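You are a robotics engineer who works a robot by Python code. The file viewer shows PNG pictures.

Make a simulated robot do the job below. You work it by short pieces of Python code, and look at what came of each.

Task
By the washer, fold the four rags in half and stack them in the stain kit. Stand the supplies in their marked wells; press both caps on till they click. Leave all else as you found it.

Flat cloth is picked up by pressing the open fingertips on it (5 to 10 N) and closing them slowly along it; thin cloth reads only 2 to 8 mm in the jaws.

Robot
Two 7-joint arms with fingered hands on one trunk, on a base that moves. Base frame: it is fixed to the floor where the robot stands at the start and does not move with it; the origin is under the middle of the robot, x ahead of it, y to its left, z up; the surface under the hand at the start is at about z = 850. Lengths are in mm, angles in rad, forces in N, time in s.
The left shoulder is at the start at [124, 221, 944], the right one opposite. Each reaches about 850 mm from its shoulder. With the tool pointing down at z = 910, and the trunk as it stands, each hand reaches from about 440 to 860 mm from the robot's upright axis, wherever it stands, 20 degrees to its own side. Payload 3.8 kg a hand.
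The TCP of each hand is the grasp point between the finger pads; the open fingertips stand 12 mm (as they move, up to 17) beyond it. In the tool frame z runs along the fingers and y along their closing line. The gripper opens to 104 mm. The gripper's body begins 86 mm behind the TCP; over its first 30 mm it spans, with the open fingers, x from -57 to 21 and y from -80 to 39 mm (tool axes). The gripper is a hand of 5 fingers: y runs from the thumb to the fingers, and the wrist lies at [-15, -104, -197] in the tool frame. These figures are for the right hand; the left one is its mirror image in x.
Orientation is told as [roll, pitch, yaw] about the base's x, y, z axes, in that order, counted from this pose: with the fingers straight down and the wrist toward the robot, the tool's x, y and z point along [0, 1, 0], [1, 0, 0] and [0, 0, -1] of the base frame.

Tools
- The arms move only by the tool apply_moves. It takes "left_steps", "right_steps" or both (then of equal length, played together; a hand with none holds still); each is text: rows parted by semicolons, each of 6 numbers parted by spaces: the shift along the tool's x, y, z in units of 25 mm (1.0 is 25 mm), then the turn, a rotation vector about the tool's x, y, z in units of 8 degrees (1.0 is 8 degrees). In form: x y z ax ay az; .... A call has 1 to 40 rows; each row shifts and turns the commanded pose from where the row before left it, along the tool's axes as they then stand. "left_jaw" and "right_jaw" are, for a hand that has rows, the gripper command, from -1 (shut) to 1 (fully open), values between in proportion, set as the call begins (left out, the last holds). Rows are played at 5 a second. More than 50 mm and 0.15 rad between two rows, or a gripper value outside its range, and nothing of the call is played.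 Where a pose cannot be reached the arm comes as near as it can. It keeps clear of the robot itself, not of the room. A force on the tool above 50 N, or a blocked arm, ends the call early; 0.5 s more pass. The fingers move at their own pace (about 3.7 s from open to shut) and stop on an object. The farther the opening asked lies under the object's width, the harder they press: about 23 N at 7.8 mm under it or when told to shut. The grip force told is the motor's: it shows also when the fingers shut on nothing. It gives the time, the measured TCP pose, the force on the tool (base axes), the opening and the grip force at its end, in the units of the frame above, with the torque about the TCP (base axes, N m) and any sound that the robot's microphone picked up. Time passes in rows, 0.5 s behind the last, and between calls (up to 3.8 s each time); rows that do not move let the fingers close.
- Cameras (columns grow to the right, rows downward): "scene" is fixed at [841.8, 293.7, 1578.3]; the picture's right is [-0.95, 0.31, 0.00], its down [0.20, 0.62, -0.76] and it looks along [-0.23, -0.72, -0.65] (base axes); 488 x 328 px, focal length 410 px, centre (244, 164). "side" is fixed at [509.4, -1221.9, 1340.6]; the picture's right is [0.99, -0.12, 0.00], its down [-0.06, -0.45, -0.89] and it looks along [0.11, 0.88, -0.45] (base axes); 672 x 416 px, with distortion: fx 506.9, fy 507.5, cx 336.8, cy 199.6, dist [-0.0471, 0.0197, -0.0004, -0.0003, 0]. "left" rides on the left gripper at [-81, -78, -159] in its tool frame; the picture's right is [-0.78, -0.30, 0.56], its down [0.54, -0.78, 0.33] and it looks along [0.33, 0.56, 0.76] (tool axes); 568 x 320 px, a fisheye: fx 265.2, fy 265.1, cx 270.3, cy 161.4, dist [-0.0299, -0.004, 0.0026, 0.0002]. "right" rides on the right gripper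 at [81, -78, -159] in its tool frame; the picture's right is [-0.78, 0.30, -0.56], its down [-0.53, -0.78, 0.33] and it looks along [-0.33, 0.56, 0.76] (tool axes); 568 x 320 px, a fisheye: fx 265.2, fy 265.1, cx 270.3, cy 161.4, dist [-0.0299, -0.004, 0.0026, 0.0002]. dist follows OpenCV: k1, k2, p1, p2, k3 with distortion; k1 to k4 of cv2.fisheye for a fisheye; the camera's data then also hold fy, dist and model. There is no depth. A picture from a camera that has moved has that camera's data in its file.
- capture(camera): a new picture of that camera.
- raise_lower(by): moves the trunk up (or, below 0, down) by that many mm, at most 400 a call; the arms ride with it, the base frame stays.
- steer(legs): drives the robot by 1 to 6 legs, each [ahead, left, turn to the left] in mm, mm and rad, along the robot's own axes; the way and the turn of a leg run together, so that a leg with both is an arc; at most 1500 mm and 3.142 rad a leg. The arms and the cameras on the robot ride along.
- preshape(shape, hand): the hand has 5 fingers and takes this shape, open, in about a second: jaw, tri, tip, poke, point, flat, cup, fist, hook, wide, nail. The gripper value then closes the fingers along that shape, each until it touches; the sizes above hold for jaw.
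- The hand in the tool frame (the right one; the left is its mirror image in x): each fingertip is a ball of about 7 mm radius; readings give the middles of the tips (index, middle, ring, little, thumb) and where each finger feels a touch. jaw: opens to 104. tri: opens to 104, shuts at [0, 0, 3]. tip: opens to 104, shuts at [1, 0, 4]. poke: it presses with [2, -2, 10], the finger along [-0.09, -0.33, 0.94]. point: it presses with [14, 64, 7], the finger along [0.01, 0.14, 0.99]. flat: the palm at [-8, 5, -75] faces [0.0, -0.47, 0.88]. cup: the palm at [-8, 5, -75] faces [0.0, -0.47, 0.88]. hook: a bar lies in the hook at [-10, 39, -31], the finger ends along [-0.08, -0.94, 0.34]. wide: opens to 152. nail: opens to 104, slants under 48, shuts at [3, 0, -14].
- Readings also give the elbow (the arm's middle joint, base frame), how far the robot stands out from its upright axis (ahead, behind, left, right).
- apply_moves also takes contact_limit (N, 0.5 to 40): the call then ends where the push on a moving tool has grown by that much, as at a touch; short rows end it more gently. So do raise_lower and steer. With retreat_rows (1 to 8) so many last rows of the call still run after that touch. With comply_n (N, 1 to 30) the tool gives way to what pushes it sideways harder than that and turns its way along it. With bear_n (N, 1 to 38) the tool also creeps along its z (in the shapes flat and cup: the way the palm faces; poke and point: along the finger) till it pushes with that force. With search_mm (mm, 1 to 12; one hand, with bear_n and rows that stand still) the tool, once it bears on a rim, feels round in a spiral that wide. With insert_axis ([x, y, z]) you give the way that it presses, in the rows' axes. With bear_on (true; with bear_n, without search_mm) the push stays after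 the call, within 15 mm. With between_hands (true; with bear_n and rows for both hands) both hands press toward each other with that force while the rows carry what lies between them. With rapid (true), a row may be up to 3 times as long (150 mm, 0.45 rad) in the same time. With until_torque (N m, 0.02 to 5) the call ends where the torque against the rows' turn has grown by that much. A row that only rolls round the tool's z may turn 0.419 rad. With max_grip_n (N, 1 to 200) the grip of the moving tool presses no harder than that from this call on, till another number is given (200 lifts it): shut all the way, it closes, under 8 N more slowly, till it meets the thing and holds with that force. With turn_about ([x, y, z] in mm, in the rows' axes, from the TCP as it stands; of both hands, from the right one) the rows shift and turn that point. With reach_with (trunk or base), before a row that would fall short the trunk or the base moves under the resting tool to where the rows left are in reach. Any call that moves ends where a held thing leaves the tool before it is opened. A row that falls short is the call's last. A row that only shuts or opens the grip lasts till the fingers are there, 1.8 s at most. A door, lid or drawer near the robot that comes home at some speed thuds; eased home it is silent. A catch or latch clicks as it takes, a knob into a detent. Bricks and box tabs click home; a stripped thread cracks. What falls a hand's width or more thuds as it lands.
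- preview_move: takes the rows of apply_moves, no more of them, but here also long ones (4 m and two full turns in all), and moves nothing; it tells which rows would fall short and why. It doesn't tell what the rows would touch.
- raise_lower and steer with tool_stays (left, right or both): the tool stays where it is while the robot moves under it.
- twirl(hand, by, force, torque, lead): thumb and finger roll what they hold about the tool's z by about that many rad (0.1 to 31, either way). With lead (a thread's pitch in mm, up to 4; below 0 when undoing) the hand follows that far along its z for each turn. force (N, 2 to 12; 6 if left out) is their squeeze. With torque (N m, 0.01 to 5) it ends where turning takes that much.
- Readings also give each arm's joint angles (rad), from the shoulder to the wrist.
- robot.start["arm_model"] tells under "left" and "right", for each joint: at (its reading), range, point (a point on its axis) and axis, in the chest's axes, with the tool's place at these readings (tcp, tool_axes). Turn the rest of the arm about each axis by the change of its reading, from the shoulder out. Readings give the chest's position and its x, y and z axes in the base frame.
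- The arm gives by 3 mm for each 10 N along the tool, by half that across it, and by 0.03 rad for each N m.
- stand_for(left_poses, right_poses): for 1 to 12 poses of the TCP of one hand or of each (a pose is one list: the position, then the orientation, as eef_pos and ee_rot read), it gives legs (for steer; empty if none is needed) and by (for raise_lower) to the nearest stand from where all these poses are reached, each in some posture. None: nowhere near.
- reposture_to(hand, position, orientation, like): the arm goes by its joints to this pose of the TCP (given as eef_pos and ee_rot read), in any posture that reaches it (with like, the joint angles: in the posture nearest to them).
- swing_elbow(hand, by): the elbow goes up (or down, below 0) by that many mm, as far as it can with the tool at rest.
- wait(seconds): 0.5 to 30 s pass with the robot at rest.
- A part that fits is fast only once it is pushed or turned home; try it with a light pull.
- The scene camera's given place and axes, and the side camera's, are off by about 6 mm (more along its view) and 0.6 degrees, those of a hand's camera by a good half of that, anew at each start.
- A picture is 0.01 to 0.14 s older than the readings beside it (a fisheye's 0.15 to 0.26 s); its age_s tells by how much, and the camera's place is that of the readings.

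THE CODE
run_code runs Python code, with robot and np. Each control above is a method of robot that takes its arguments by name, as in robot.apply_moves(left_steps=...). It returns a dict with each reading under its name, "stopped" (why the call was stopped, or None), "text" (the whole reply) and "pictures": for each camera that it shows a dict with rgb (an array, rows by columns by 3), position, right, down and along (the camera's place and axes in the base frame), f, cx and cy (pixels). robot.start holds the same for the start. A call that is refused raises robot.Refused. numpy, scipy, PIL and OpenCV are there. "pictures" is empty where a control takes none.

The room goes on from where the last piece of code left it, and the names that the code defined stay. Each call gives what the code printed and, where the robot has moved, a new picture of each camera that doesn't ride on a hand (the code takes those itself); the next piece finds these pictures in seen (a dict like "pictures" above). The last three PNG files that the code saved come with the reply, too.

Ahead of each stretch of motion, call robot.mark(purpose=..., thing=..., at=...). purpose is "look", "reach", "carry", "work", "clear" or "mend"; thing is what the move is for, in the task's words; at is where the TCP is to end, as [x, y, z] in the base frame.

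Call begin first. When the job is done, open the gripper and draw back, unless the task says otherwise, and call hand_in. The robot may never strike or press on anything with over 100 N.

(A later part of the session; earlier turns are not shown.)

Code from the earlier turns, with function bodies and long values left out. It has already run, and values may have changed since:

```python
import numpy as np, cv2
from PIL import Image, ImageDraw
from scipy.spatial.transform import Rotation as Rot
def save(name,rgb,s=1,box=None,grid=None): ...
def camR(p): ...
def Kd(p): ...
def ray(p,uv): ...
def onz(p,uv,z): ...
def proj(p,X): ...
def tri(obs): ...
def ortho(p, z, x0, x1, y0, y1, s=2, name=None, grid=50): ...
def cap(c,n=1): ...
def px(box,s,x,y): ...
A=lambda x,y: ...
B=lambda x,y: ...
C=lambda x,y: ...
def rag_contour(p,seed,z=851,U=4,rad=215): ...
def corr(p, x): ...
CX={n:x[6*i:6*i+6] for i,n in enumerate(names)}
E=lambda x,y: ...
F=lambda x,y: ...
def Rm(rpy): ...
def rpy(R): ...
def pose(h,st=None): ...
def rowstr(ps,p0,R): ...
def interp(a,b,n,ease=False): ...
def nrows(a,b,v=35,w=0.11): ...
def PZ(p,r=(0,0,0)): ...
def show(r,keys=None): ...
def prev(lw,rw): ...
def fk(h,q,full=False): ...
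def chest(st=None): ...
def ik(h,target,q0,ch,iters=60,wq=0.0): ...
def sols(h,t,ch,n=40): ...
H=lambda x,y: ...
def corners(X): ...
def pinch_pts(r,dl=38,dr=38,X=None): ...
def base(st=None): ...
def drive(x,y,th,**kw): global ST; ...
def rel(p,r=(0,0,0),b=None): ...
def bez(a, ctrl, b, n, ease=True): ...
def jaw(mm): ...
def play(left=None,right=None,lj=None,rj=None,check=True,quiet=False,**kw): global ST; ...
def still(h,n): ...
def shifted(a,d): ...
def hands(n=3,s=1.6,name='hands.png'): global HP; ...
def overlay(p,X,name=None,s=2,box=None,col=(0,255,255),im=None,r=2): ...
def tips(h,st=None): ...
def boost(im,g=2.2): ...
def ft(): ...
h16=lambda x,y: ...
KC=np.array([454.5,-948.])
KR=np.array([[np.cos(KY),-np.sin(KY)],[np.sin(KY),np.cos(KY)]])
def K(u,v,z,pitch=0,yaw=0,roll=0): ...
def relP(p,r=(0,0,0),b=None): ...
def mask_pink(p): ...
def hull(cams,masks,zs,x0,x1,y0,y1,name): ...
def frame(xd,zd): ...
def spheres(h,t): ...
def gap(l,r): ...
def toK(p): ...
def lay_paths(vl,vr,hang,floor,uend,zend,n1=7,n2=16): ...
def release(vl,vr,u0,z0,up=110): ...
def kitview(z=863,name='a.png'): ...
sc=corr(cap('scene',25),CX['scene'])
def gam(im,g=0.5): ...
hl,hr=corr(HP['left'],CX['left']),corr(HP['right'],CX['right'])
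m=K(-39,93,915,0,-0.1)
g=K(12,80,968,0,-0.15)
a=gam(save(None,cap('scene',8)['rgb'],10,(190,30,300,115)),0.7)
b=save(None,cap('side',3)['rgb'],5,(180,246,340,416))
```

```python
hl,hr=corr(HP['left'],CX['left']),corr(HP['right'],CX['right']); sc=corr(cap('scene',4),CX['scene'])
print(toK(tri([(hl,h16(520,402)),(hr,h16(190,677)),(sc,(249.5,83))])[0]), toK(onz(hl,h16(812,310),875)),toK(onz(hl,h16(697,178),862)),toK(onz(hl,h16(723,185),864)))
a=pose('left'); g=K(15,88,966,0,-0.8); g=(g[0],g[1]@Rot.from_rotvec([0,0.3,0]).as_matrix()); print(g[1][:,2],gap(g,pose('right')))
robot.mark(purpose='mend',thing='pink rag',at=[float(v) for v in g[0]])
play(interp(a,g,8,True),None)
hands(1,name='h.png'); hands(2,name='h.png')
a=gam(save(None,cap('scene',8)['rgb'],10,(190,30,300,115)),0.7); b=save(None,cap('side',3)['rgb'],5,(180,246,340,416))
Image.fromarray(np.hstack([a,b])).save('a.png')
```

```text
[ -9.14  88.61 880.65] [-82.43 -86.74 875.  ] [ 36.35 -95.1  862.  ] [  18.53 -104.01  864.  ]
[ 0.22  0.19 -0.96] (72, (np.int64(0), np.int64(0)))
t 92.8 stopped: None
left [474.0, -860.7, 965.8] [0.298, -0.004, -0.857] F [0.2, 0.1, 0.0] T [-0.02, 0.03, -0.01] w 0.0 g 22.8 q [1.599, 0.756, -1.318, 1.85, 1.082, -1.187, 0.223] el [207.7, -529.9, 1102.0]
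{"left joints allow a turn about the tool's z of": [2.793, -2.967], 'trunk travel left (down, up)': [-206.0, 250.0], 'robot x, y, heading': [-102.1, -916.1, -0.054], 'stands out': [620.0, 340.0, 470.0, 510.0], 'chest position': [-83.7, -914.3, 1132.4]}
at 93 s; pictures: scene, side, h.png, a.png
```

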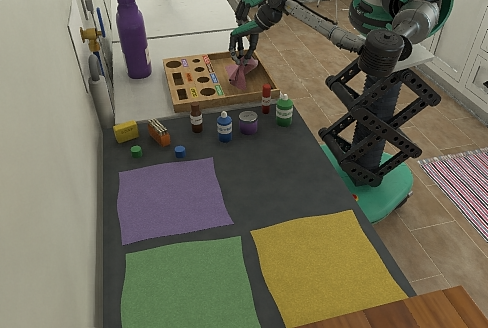

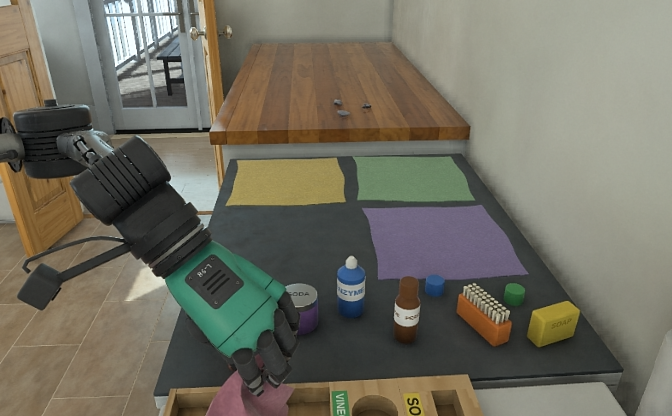

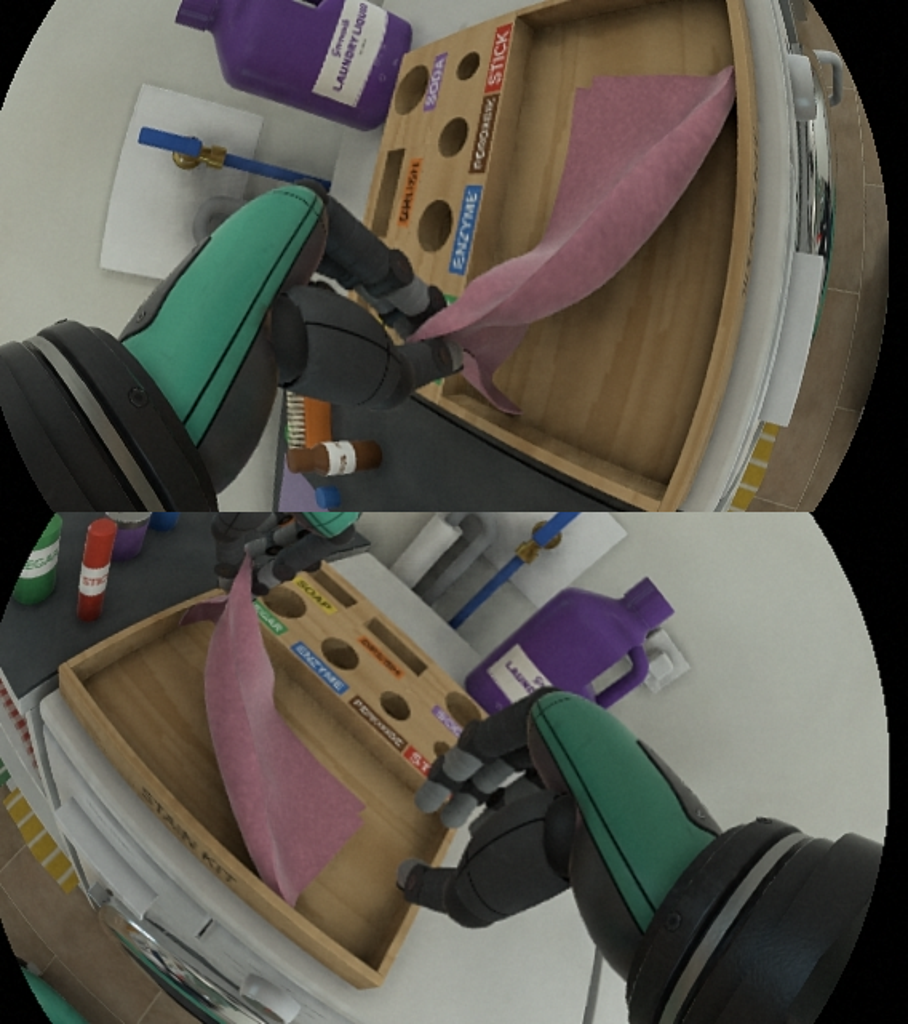

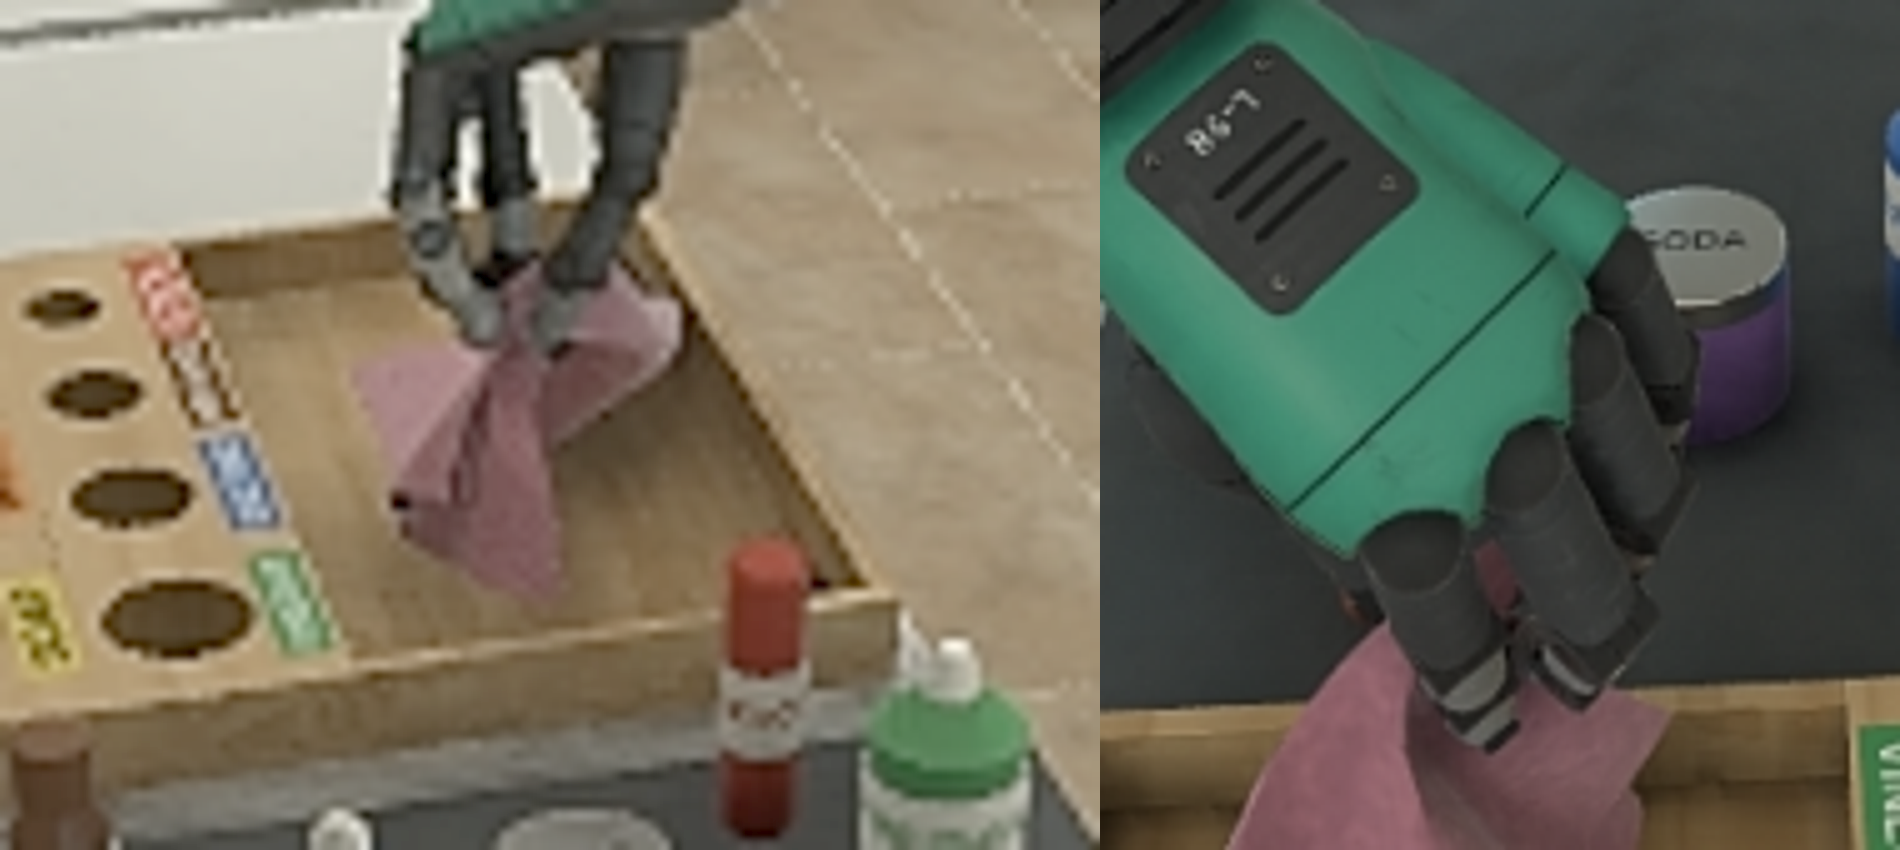

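```python
a=pose('left'); g=(K(50,78,958)[0],a[1]); gr=K(-36,-62,905,0,0.3)
robot.mark(purpose='mend',thing='pink rag',at=[float(v) for v in gr[0]])
lw=interp(a,g,8,True); rw=bez(pose('right'),[K(-40,-75,960)[0]],gr,8)
print([gap(l,r)[0] for l,r in zip(lw,rw)])
play(lw,rw,None,jaw(6))
hands(1,name='h.png'); hands(2,name='h.png')
a=gam(save(None,cap('scene',8)['rgb'],10,(190,30,300,115)),0.7); Image.fromarray(a).save('a.png')
```

```text
[67, 58, 49, 40, 32, 28, 25, 24]
t 95.0 stopped: None
left [509.0, -873.1, 958.5] [0.298, -0.005, -0.857] F [0.2, 0.2, 0.4] T [-0.01, 0.07, 0.0] w 0.0 g 22.6 q [1.595, 0.658, -1.321, 1.686, 1.08, -1.152, 0.155] el [223.1, -554.1, 1096.9]
right [414.4, -1008.8, 904.7] [0.002, 0.004, 0.241] F [0.2, 0.3, 0.3] T [-0.05, 0.05, -0.02] w 5.4 g 0.2 q [1.592, 0.789, -1.48, 2.004, 0.944, -1.223, 1.0] el [156.9, -1336.0, 1095.1]
{"left joints allow a turn about the tool's z of": [1.745, -2.967], "right joints allow a turn about the tool's z of": [1.92, -3.491], 'trunk travel left (down, up)': [-206.0, 250.0], 'robot x, y, heading': [-102.0, -916.1, -0.054], 'stands out': [660.0, 340.0, 450.0, 470.0], 'chest position': [-83.8, -914.5, 1131.2]}
at 95 s; pictures: scene, side, h.png, a.png
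```

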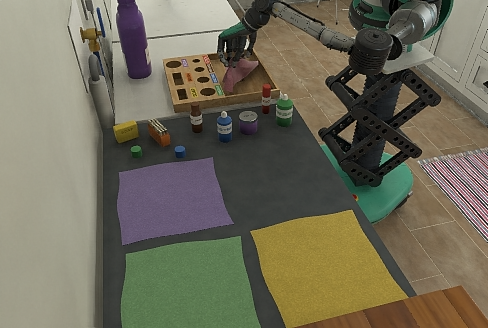

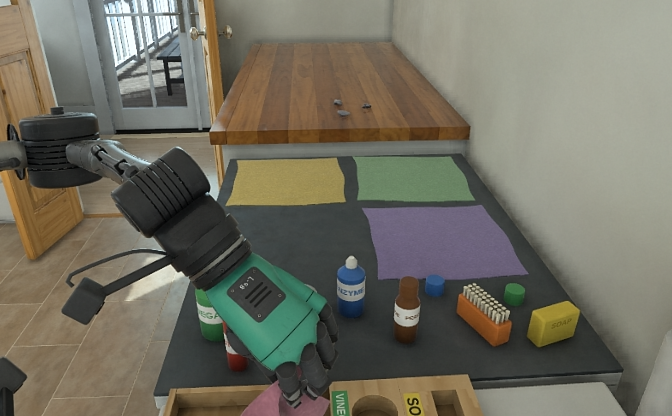

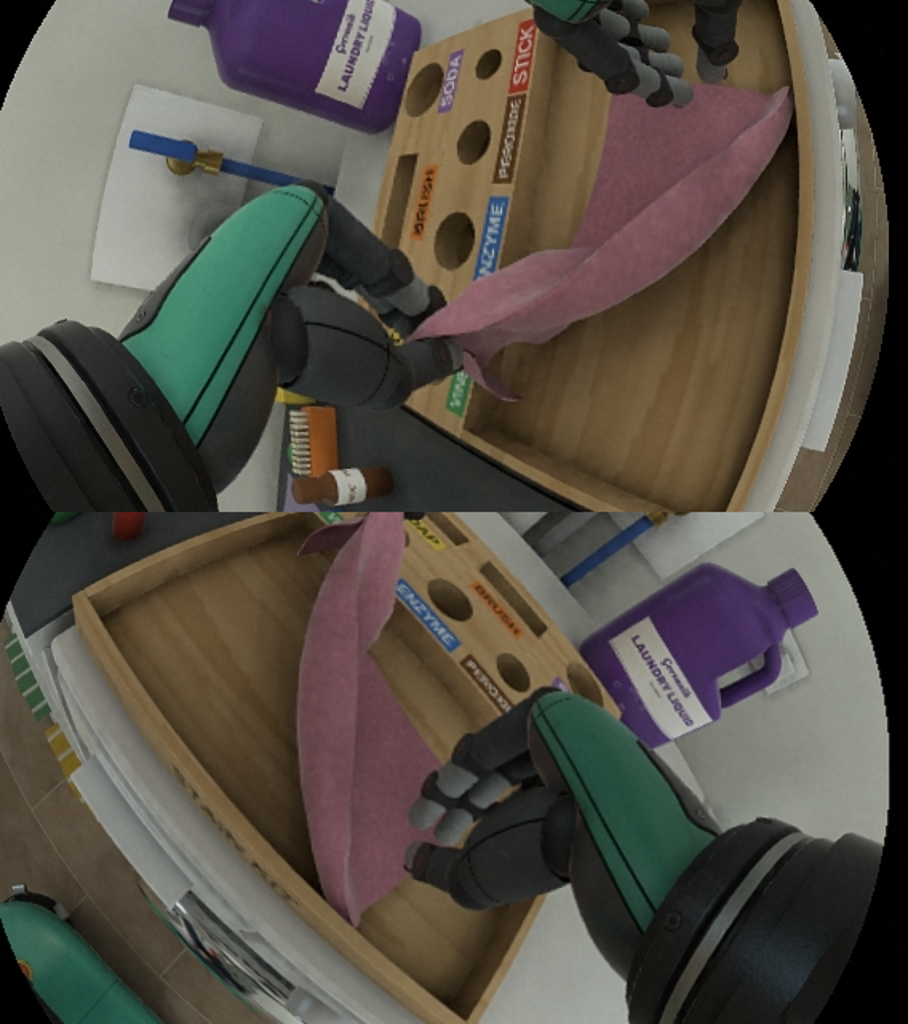

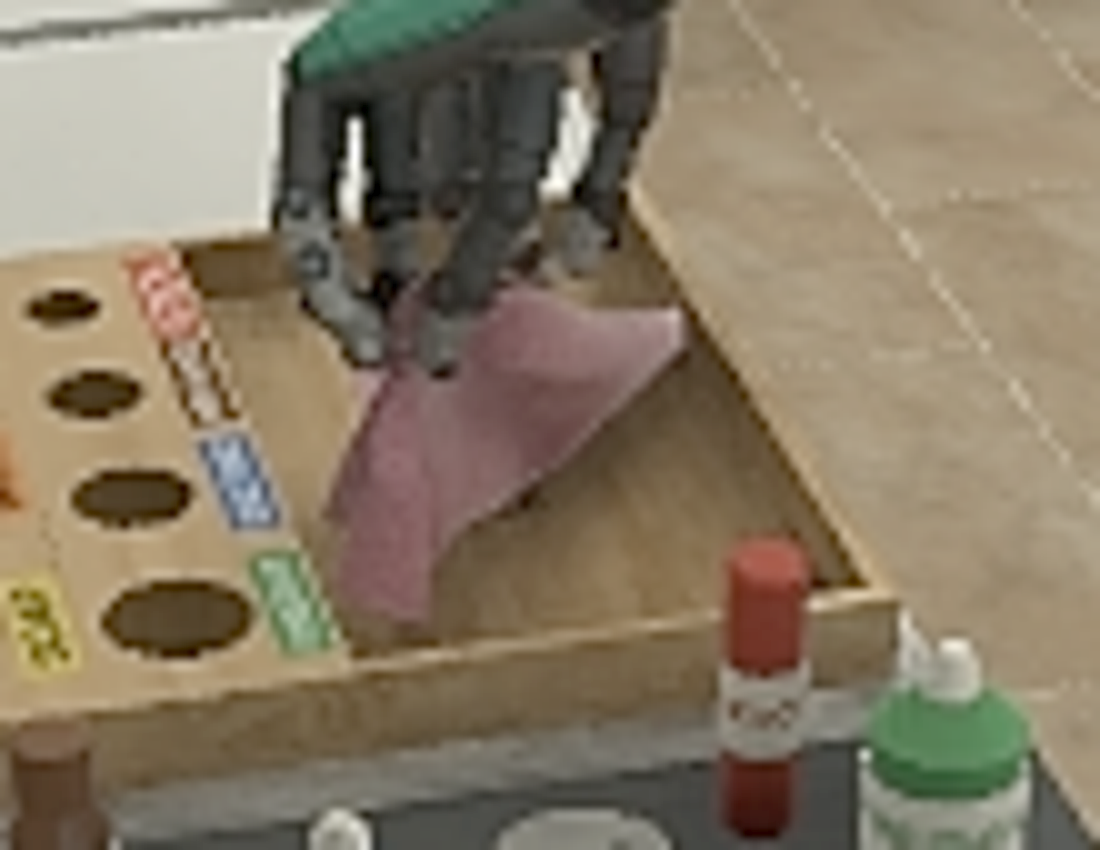

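```python
def korth(p,z,s=2.2,u0=-110,u1=110,v0=-175,v1=175):
    vs=np.arange(v1,v0,-1/s); us=np.arange(u1,u0,-1/s); V,U=np.meshgrid(vs,us)
    XY=KC+np.c_[U.ravel(),V.ravel()]@KR.T
    uv=proj(p,np.c_[XY,np.full(U.size,z)]).reshape(U.shape+(2,)).astype(np.float32)
    I=Image.fromarray(boost(cv2.remap(p['rgb'],uv[...,0],uv[...,1],cv2.INTER_CUBIC),1.5)); d=ImageDraw.Draw(I)
    for u in range(int(np.ceil(u0/25)*25),u1,25):
        d.text((2,(u1-u)*s-5),str(u),fill=(255,255,0))
        for v in range(int(np.ceil(v0/25)*25),v1,25):
            x,y=(v1-v)*s,(u1-u)*s; d.line([(x-2,y),(x+2,y)],fill=(0,255,255)); d.line([(x,y-2),(x,y+2)],fill=(0,255,255))
    for v in range(int(np.ceil(v0/25)*25),v1,25): d.text(((v1-v)*s-8,2),str(v),fill=(255,255,0))
    return np.array(I)
def kitview(z=864,name='a.png'):
    o=[korth(corr(HP[h],CX[h]),z) for h in ('left','right')]
    sc=corr(cap('scene',10),CX['scene'])
    o2=[korth(sc,z)]; o2.append(gam(save(None,sc['rgb'],8,(190,42,290,106)).resize((o2[0].shape[1],o2[0].shape[0])),0.7))
    Image.fromarray(np.vstack([np.hstack(o),np.hstack(o2)])).save(name)
kitview()
```

```text
at 95 s; pictures: a.png
```

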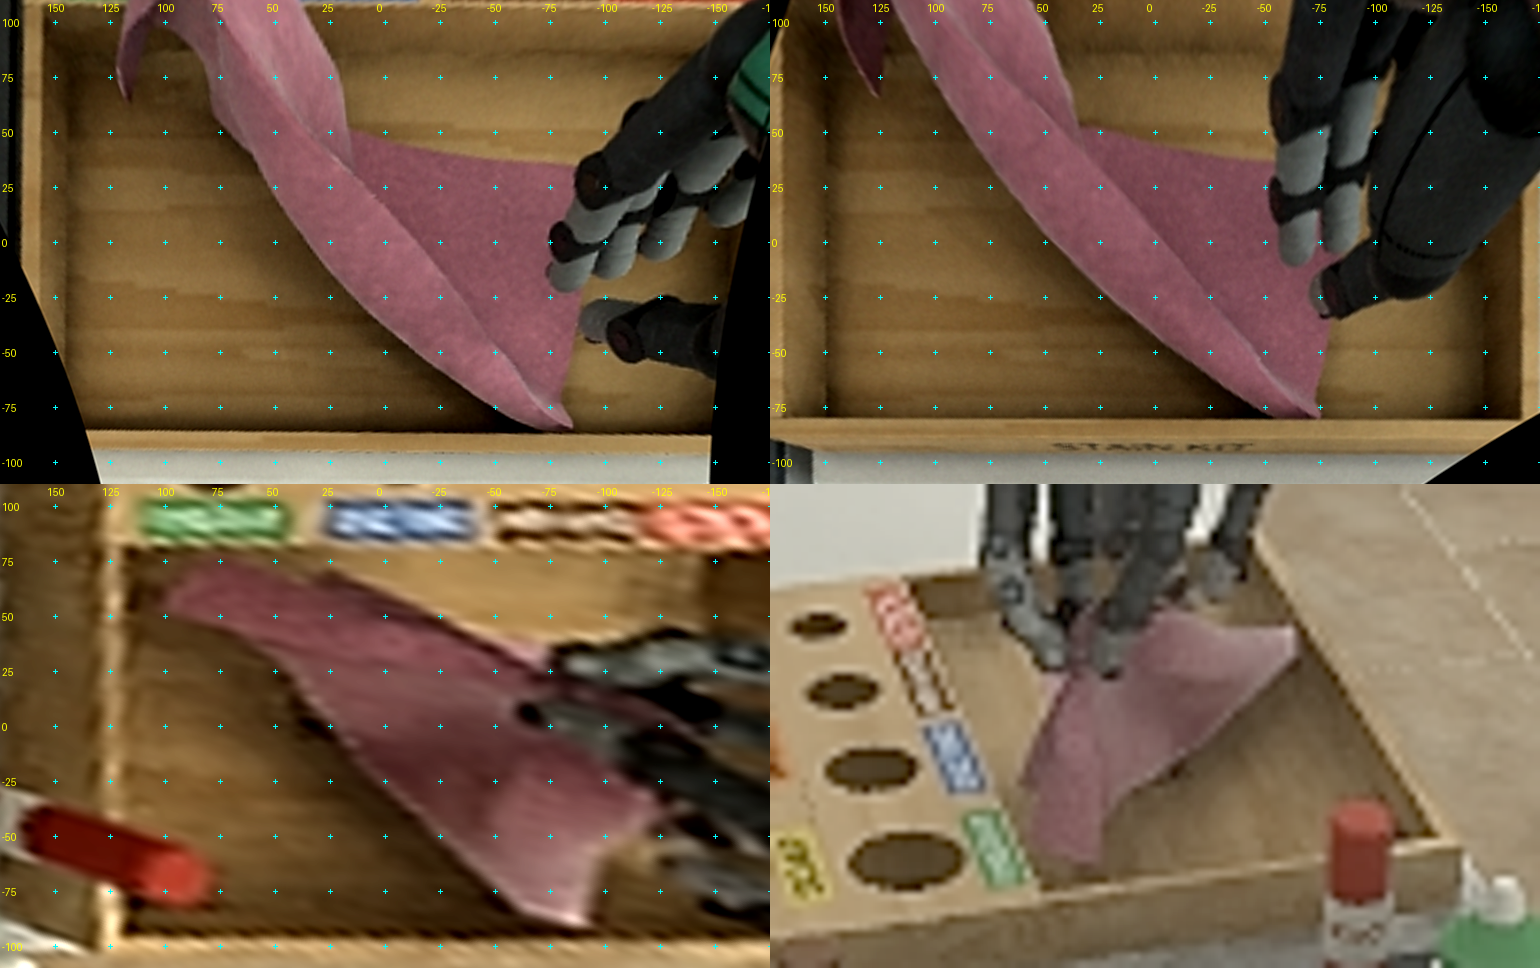

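```python
g=K(-42,-60,880,0,0.3)
play(None,interp(pose('right'),g,3)+[g]*4,bear_n=3)
zr=pose('right')[0][2]; r0=toK(pose('right')[0]); print(r0)
a=pose('left'); e=K(-36,103,884,-0.25,-0.3); n=16; lw=[]; rw=[]
rr=interp(a,e,n); 
for i in range(n):
    t=(i+1)/n
    u=50-86*t; z=958-74*(t**0.9); v=78+25*t
    lw.append((K(u,v,z)[0],interp(a,e,100)[int(100*t**1.5)-1][1]))
    ue=-82+18*t; ve=max(-122,v-np.sqrt(226**2-(u-ue)**2-(z-875)**2)); ve=min(ve,-78)
    s=(ve+78)/-44
    rw.append(K(r0[0]+18*s,r0[1]-44*s,zr,0,0.3+0.1*s))
print([toK(r[0])[1].round() for r in rw],[gap(l,r)[0] for l,r in zip(lw,rw)])
robot.mark(purpose='mend',thing='pink rag',at=[float(v) for v in e[0]])
play(lw,rw)
hands(1,name='h.png'); hands(2,name='h.png'); kitview()
```

```text
t 96.7 stopped: None
right [409.7, -1005.7, 873.5] [0.0, 0.003, 0.247] F [0.1, -0.1, 1.4] T [-0.01, 0.05, 0.01] w 5.4 g 0.0 q [1.532, 0.785, -1.508, 2.007, 0.867, -1.183, 1.026] el [156.0, -1335.0, 1081.0]
{'left_mean force': [0.25, 0.08, 0.15], 'right_mean force': [0.25, 0.14, 0.62], "right joints allow a turn about the tool's z of": [1.92, -3.142], 'trunk travel left (down, up)': [-206.0, 250.0], 'robot x, y, heading': [-102.1, -916.1, -0.054], 'stands out': [660.0, 340.0, 450.0, 470.0], 'chest position': [-83.9, -914.4, 1131.3]}
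[-41.56 -60.08 873.5 ]
[np.float64(-74.0), np.float64(-79.0), np.float64(-84.0), np.float64(-88.0), np.float64(-91.0), np.float64(-94.0), np.float64(-96.0), np.float64(-98.0), np.float64(-100.0), np.float64(-102.0), np.float64(-103.0), np.float64(-103.0), np.float64(-104.0), np.float64(-104.0), np.float64(-104.0), np.float64(-103.0)] [46, 47, 49, 51, 54, 56, 59, 61, 64, 66, 69, 71, 73, 75, 77, 78]
t 100.4 stopped: None
left [423.8, -843.3, 884.6] [0.003, -0.248, -0.353] F [0.5, -0.3, 0.3] T [0.02, 0.08, -0.02] w 0.0 g 22.8 q [1.262, 0.977, -1.306, 2.185, 0.536, -1.075, 1.052] el [149.8, -479.1, 1047.0]
right [424.8, -1050.5, 872.6] [-0.003, 0.002, 0.34] F [0.1, 0.5, 0.6] T [-0.02, 0.01, 0.0] w 6.6 g 4.1 q [1.524, 0.904, -1.491, 1.969, 0.974, -1.052, 0.787] el [130.8, -1359.9, 1085.1]
{"left joints allow a turn about the tool's z of": [3.84, -2.094], "right joints allow a turn about the tool's z of": [2.443, -3.316], 'trunk travel left (down, up)': [-206.0, 250.0], 'robot x, y, heading': [-102.1, -916.1, -0.054], 'stands out': [590.0, 340.0, 520.0, 500.0], 'chest position': [-83.8, -914.4, 1131.3]}
at 100 s; pictures: scene, side, h.png, a.png
```

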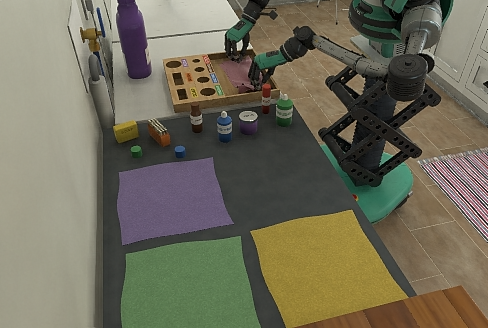

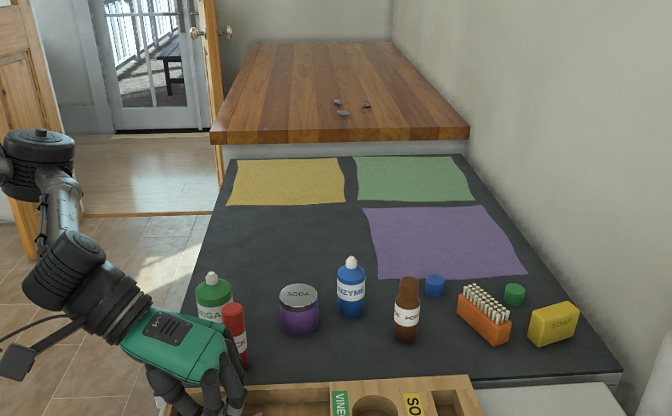

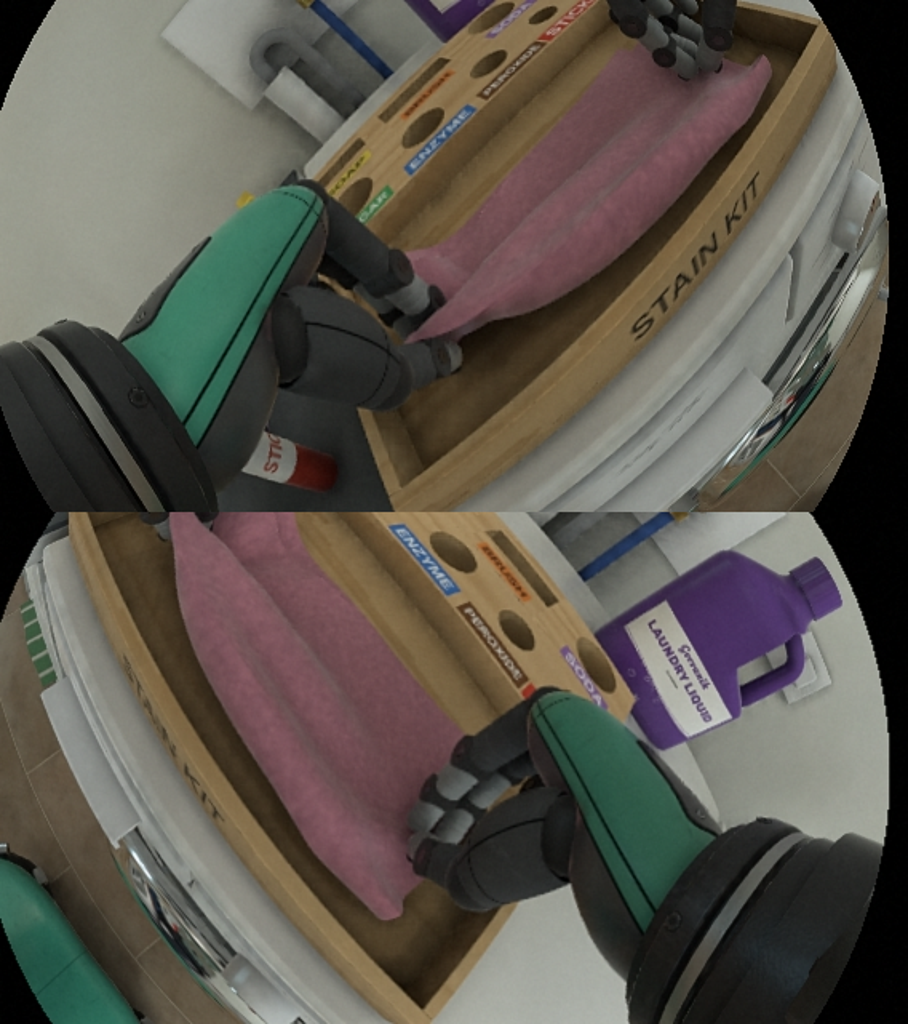

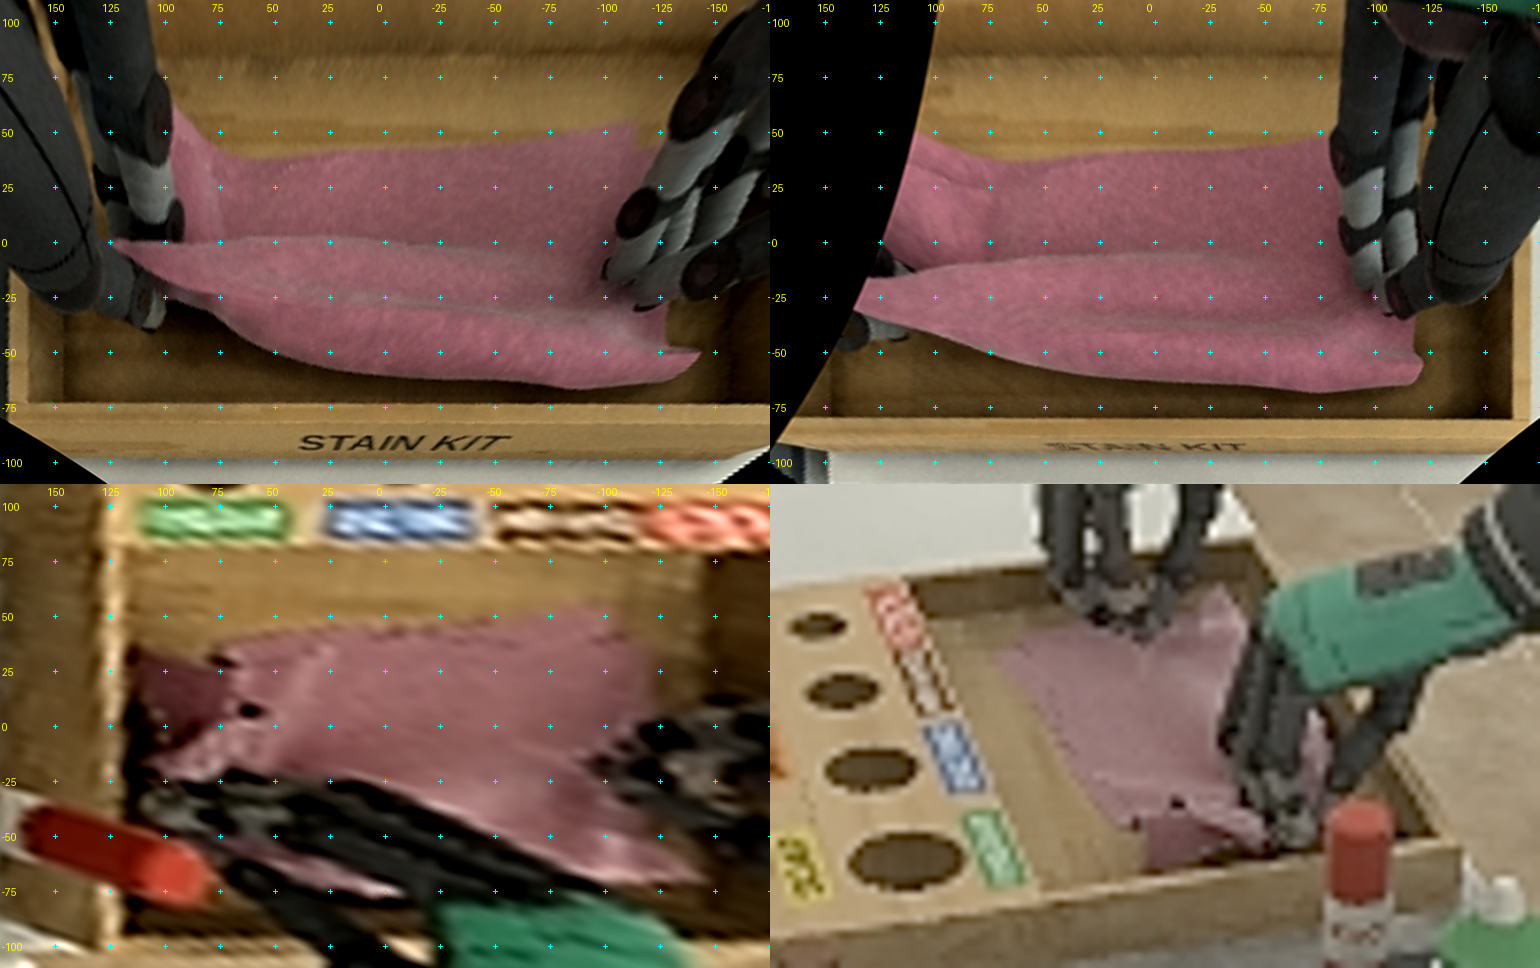

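```python
a=pose('left'); b=K(-62,106,896,-0.3,-0.25); c=K(-63,100,992,-0.2,-0.22)
lw=[a]*3+interp(a,b,5)+bez(b,[K(-72,106,925)[0]],c,6)
r=pose('right'); rw=[r]*8+bez(r,[shifted(r,(0,0,50))[0]],K(-63,-98,992,-0.2,0.22),6)
robot.mark(purpose='clear',thing='pink rag',at=[float(v) for v in c[0]])
play(lw,rw,jaw(22),None)
hands(1,name='h.png'); hands(3,name='h.png'); kitview()
```

```text
t 103.7 stopped: stopped in row 11 (right hand): the held thing left the tool; the commanded pose is now the measured one
left [394.0, -839.6, 929.0] [0.003, -0.265, -0.299] F [0.2, -0.1, -0.1] T [0.01, 0.03, 0.0] w 23.4 g 0.0 q [1.318, 1.021, -1.264, 2.337, 0.574, -1.229, 1.131] el [145.1, -471.2, 1063.0]
right [417.7, -1048.4, 917.0] [-0.007, -0.073, 0.277] F [0.2, 0.1, -0.1] T [0.0, 0.02, 0.01] w 6.0 g 0.0 q [1.58, 0.946, -1.459, 2.075, 0.932, -1.119, 0.909] el [123.0, -1367.0, 1099.0]
{"left joints allow a turn about the tool's z of": [4.014, -1.745], "right joints allow a turn about the tool's z of": [2.269, -3.491], 'trunk travel left (down, up)': [-206.0, 250.0], 'robot x, y, heading': [-102.1, -916.1, -0.054], 'stands out': [580.0, 340.0, 520.0, 510.0], 'chest position': [-83.9, -914.4, 1132.3], 'stopped in row 11 (right hand)': 'the held thing left the tool; the commanded pose is now the measured one'}
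at 104 s; pictures: scene, side, h.png, a.png
```

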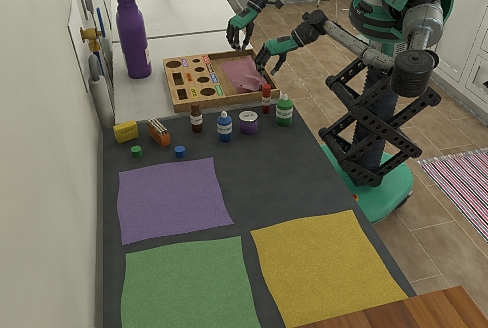

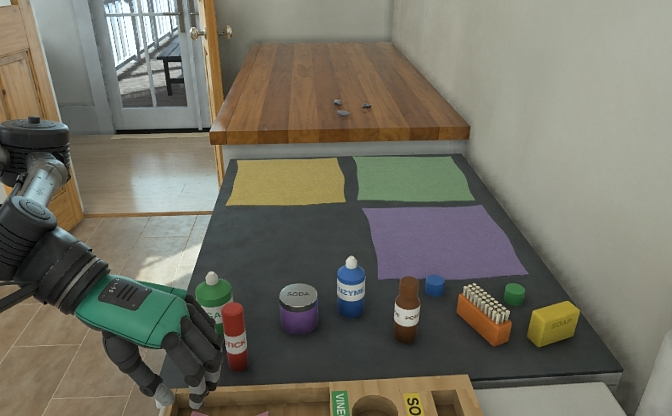

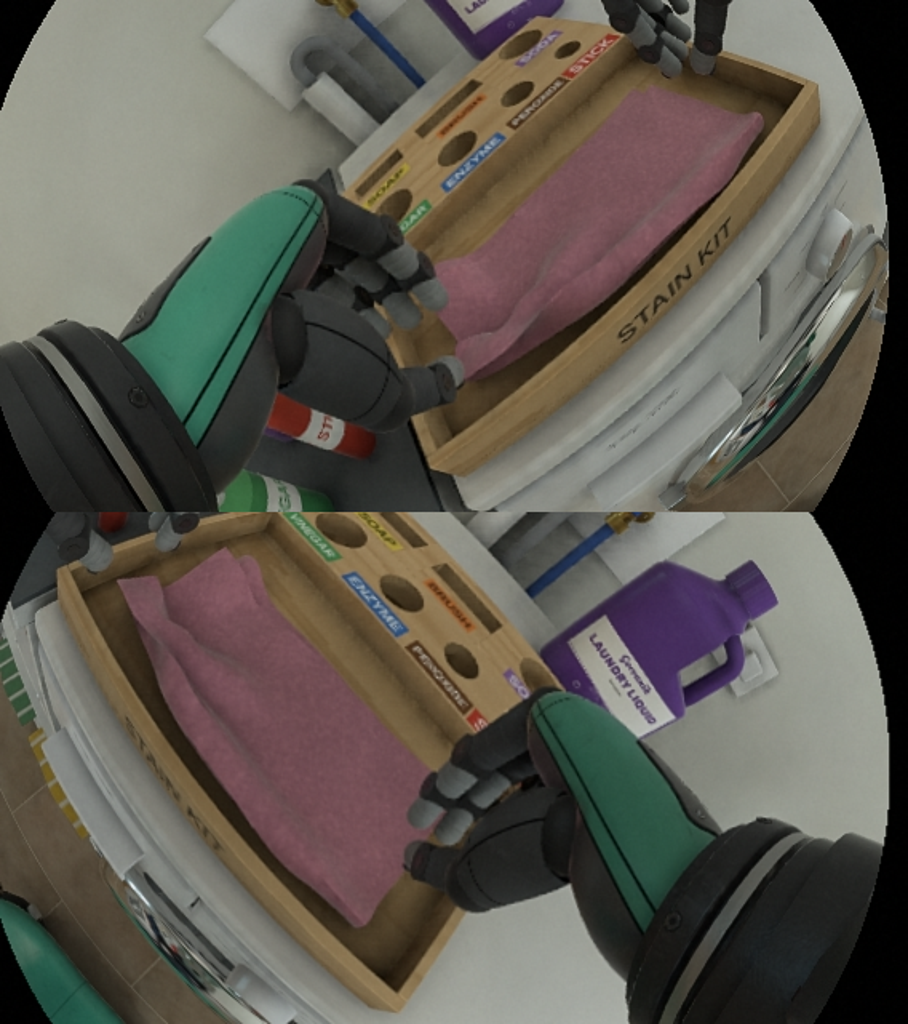

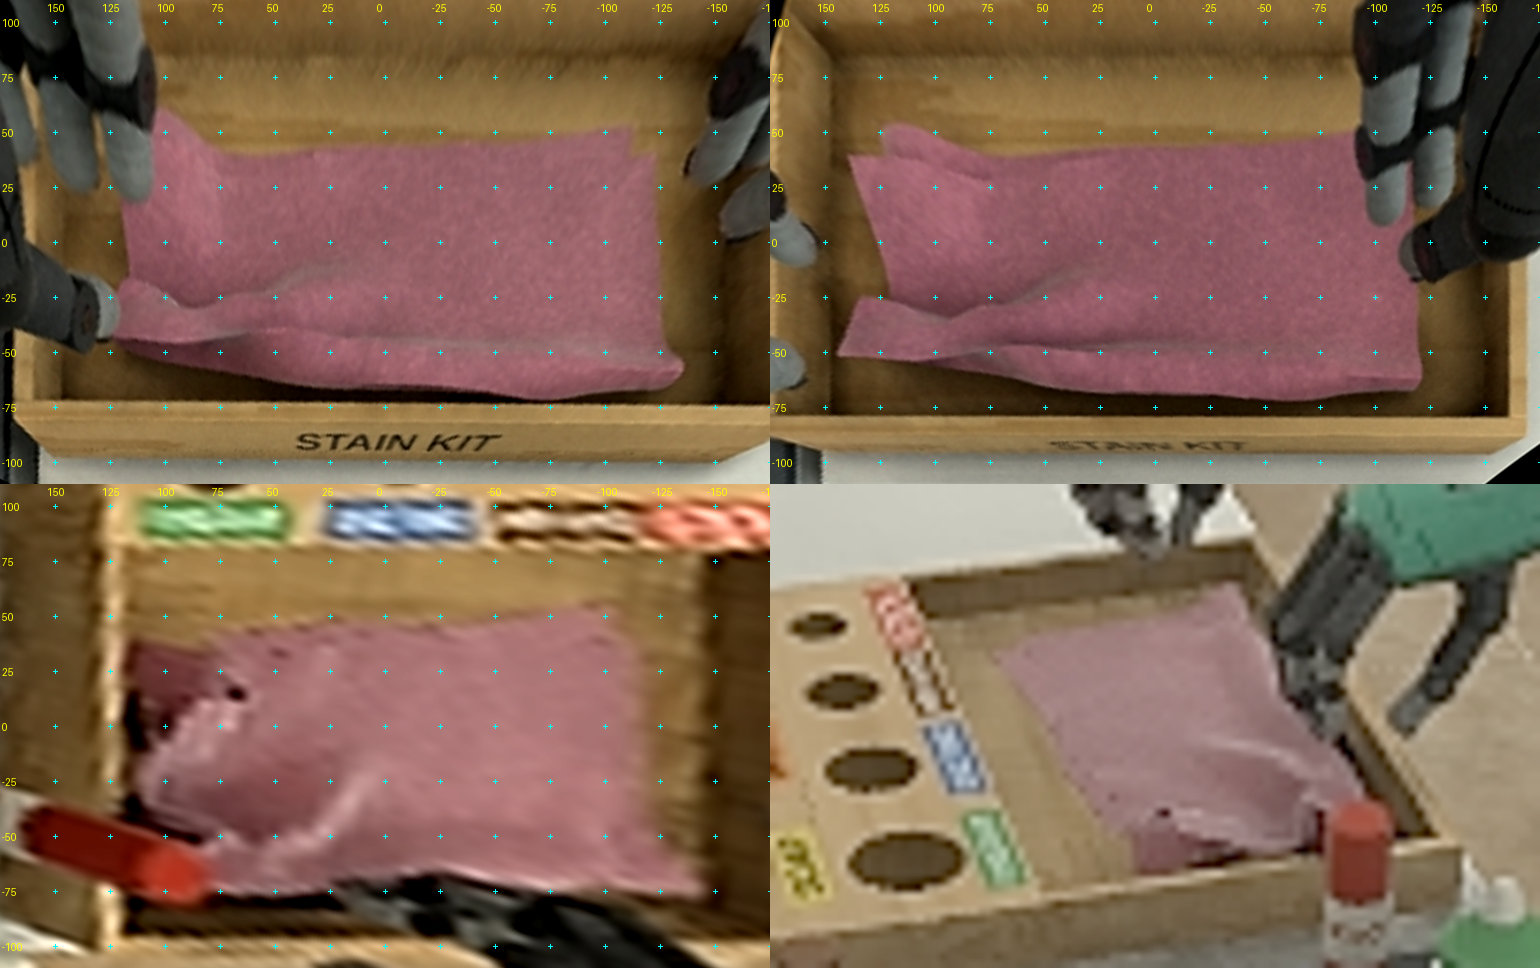

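```python
def KL(u,v,z,roll=0.5,yaw=-0.15,pitch=0):
    t=K(u,v,z,pitch,yaw); return (t[0],t[1]@Rot.from_rotvec([0,roll,0]).as_matrix())
s0=KL(24,112,900); s1=KL(24,90,880)
robot.mark(purpose='mend',thing='pink rag',at=[float(v) for v in KL(36,116,876)[0]])
lw=bez(pose('left'),[K(10,112,935)[0]],s0,8)+interp(s0,s1,4)
rp=K(-63,-140,1000,-0.2,0.25); rw=bez(pose('right'),[shifted(pose('right'),(0,-20,50))[0]],rp,7); rw+=[rp]*5
print([gap(l,r)[0] for l,r in zip(lw,rw)])
play(lw,rw,jaw(4),jaw(24))
play(still('left',5),None,bear_n=2.5,check=False)
a=pose('left'); b=shifted(a,np.r_[KR@[12,27],-0.3])
play(interp(a,b,6),None)
c=K(-40,110,985,-0.2,-0.22)
robot.mark(purpose='clear',thing='pink rag',at=[float(v) for v in c[0]])
play(bez(pose('left'),[shifted(b,(0,0,70))[0]],c,7),None,jaw(24))
hands(1,name='h.png'); hands(3,name='h.png'); kitview()
```

```text
[67, 59, 56, 65, 85, 83, 79, 74, 71, 68, 65, 61]
t 106.3 stopped: None
left [482.7, -859.0, 879.8] [0.503, 0.003, -0.204] F [0.3, 0.2, 0.2] T [-0.02, 0.05, 0.01] w 1.5 g 0.2 q [1.489, 0.442, -1.47, 1.676, 0.555, -1.634, 0.866] el [241.0, -613.0, 1062.2]
right [383.9, -1085.0, 999.7] [-0.002, -0.197, 0.197] F [0.2, 0.0, 0.1] T [0.0, 0.02, 0.01] w 24.9 g 0.1 q [1.655, 1.155, -1.326, 2.3, 0.983, -1.201, 0.976] el [72.9, -1401.0, 1122.1]
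{"left joints allow a turn about the tool's z of": [2.094, -1.222], "right joints allow a turn about the tool's z of": [2.094, -3.84], 'trunk travel left (down, up)': [-206.0, 250.0], 'robot x, y, heading': [-102.1, -916.1, -0.054], 'stands out': [630.0, 340.0, 380.0, 540.0], 'chest position': [-84.1, -914.7, 1132.8]}
t 107.8 stopped: None
left [483.7, -857.4, 875.8] [0.503, 0.002, -0.204] F [0.2, -0.1, 0.3] T [0.0, 0.02, 0.02] w 1.5 g 0.1 q [1.48, 0.447, -1.473, 1.674, 0.548, -1.625, 0.867] el [240.0, -611.0, 1059.9]
{'left_mean force': [0.16, 0.12, 0.16], 'right_mean force': [0.22, 0.03, 0.1], "left joints allow a turn about the tool's z of": [2.269, -1.222], 'trunk travel left (down, up)': [-206.0, 250.0], 'robot x, y, heading': [-102.1, -916.1, -0.054], 'stands out': [630.0, 340.0, 390.0, 540.0], 'chest position': [-84.2, -914.6, 1132.8]}
t 109.3 stopped: None
left [496.6, -831.4, 875.4] [0.501, 0.002, -0.204] F [0.1, -1.5, 1.0] T [-0.01, 0.02, -0.02] w 2.1 g 0.0 q [1.475, 0.51, -1.459, 1.676, 0.552, -1.576, 0.827] el [234.0, -593.9, 1061.0]
{'left_touch': [[-10.5, 9.7, 12.7], None, [31.9, 6.7, 7.8], None, None], "left joints allow a turn about the tool's z of": [2.094, -1.92], 'trunk travel left (down, up)': [-206.0, 250.0], 'robot x, y, heading': [-102.1, -916.1, -0.054], 'stands out': [640.0, 340.0, 400.0, 540.0], 'chest position': [-84.2, -914.7, 1132.8]}
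t 111.0 stopped: None
left [420.0, -835.6, 985.0] [0.002, -0.204, -0.277] F [0.4, -0.1, 0.5] T [0.02, 0.1, -0.02] w 21.3 g 0.0 q [1.414, 0.937, -1.129, 2.21, 0.815, -1.344, 0.991] el [168.1, -487.0, 1076.0]
{"left joints allow a turn about the tool's z of": [3.84, -2.094], 'trunk travel left (down, up)': [-206.0, 250.0], 'robot x, y, heading': [-102.1, -916.1, -0.054], 'stands out': [570.0, 340.0, 510.0, 540.0], 'chest position': [-84.3, -914.3, 1132.4]}
at 111 s; pictures: scene, side, h.png, a.png
```

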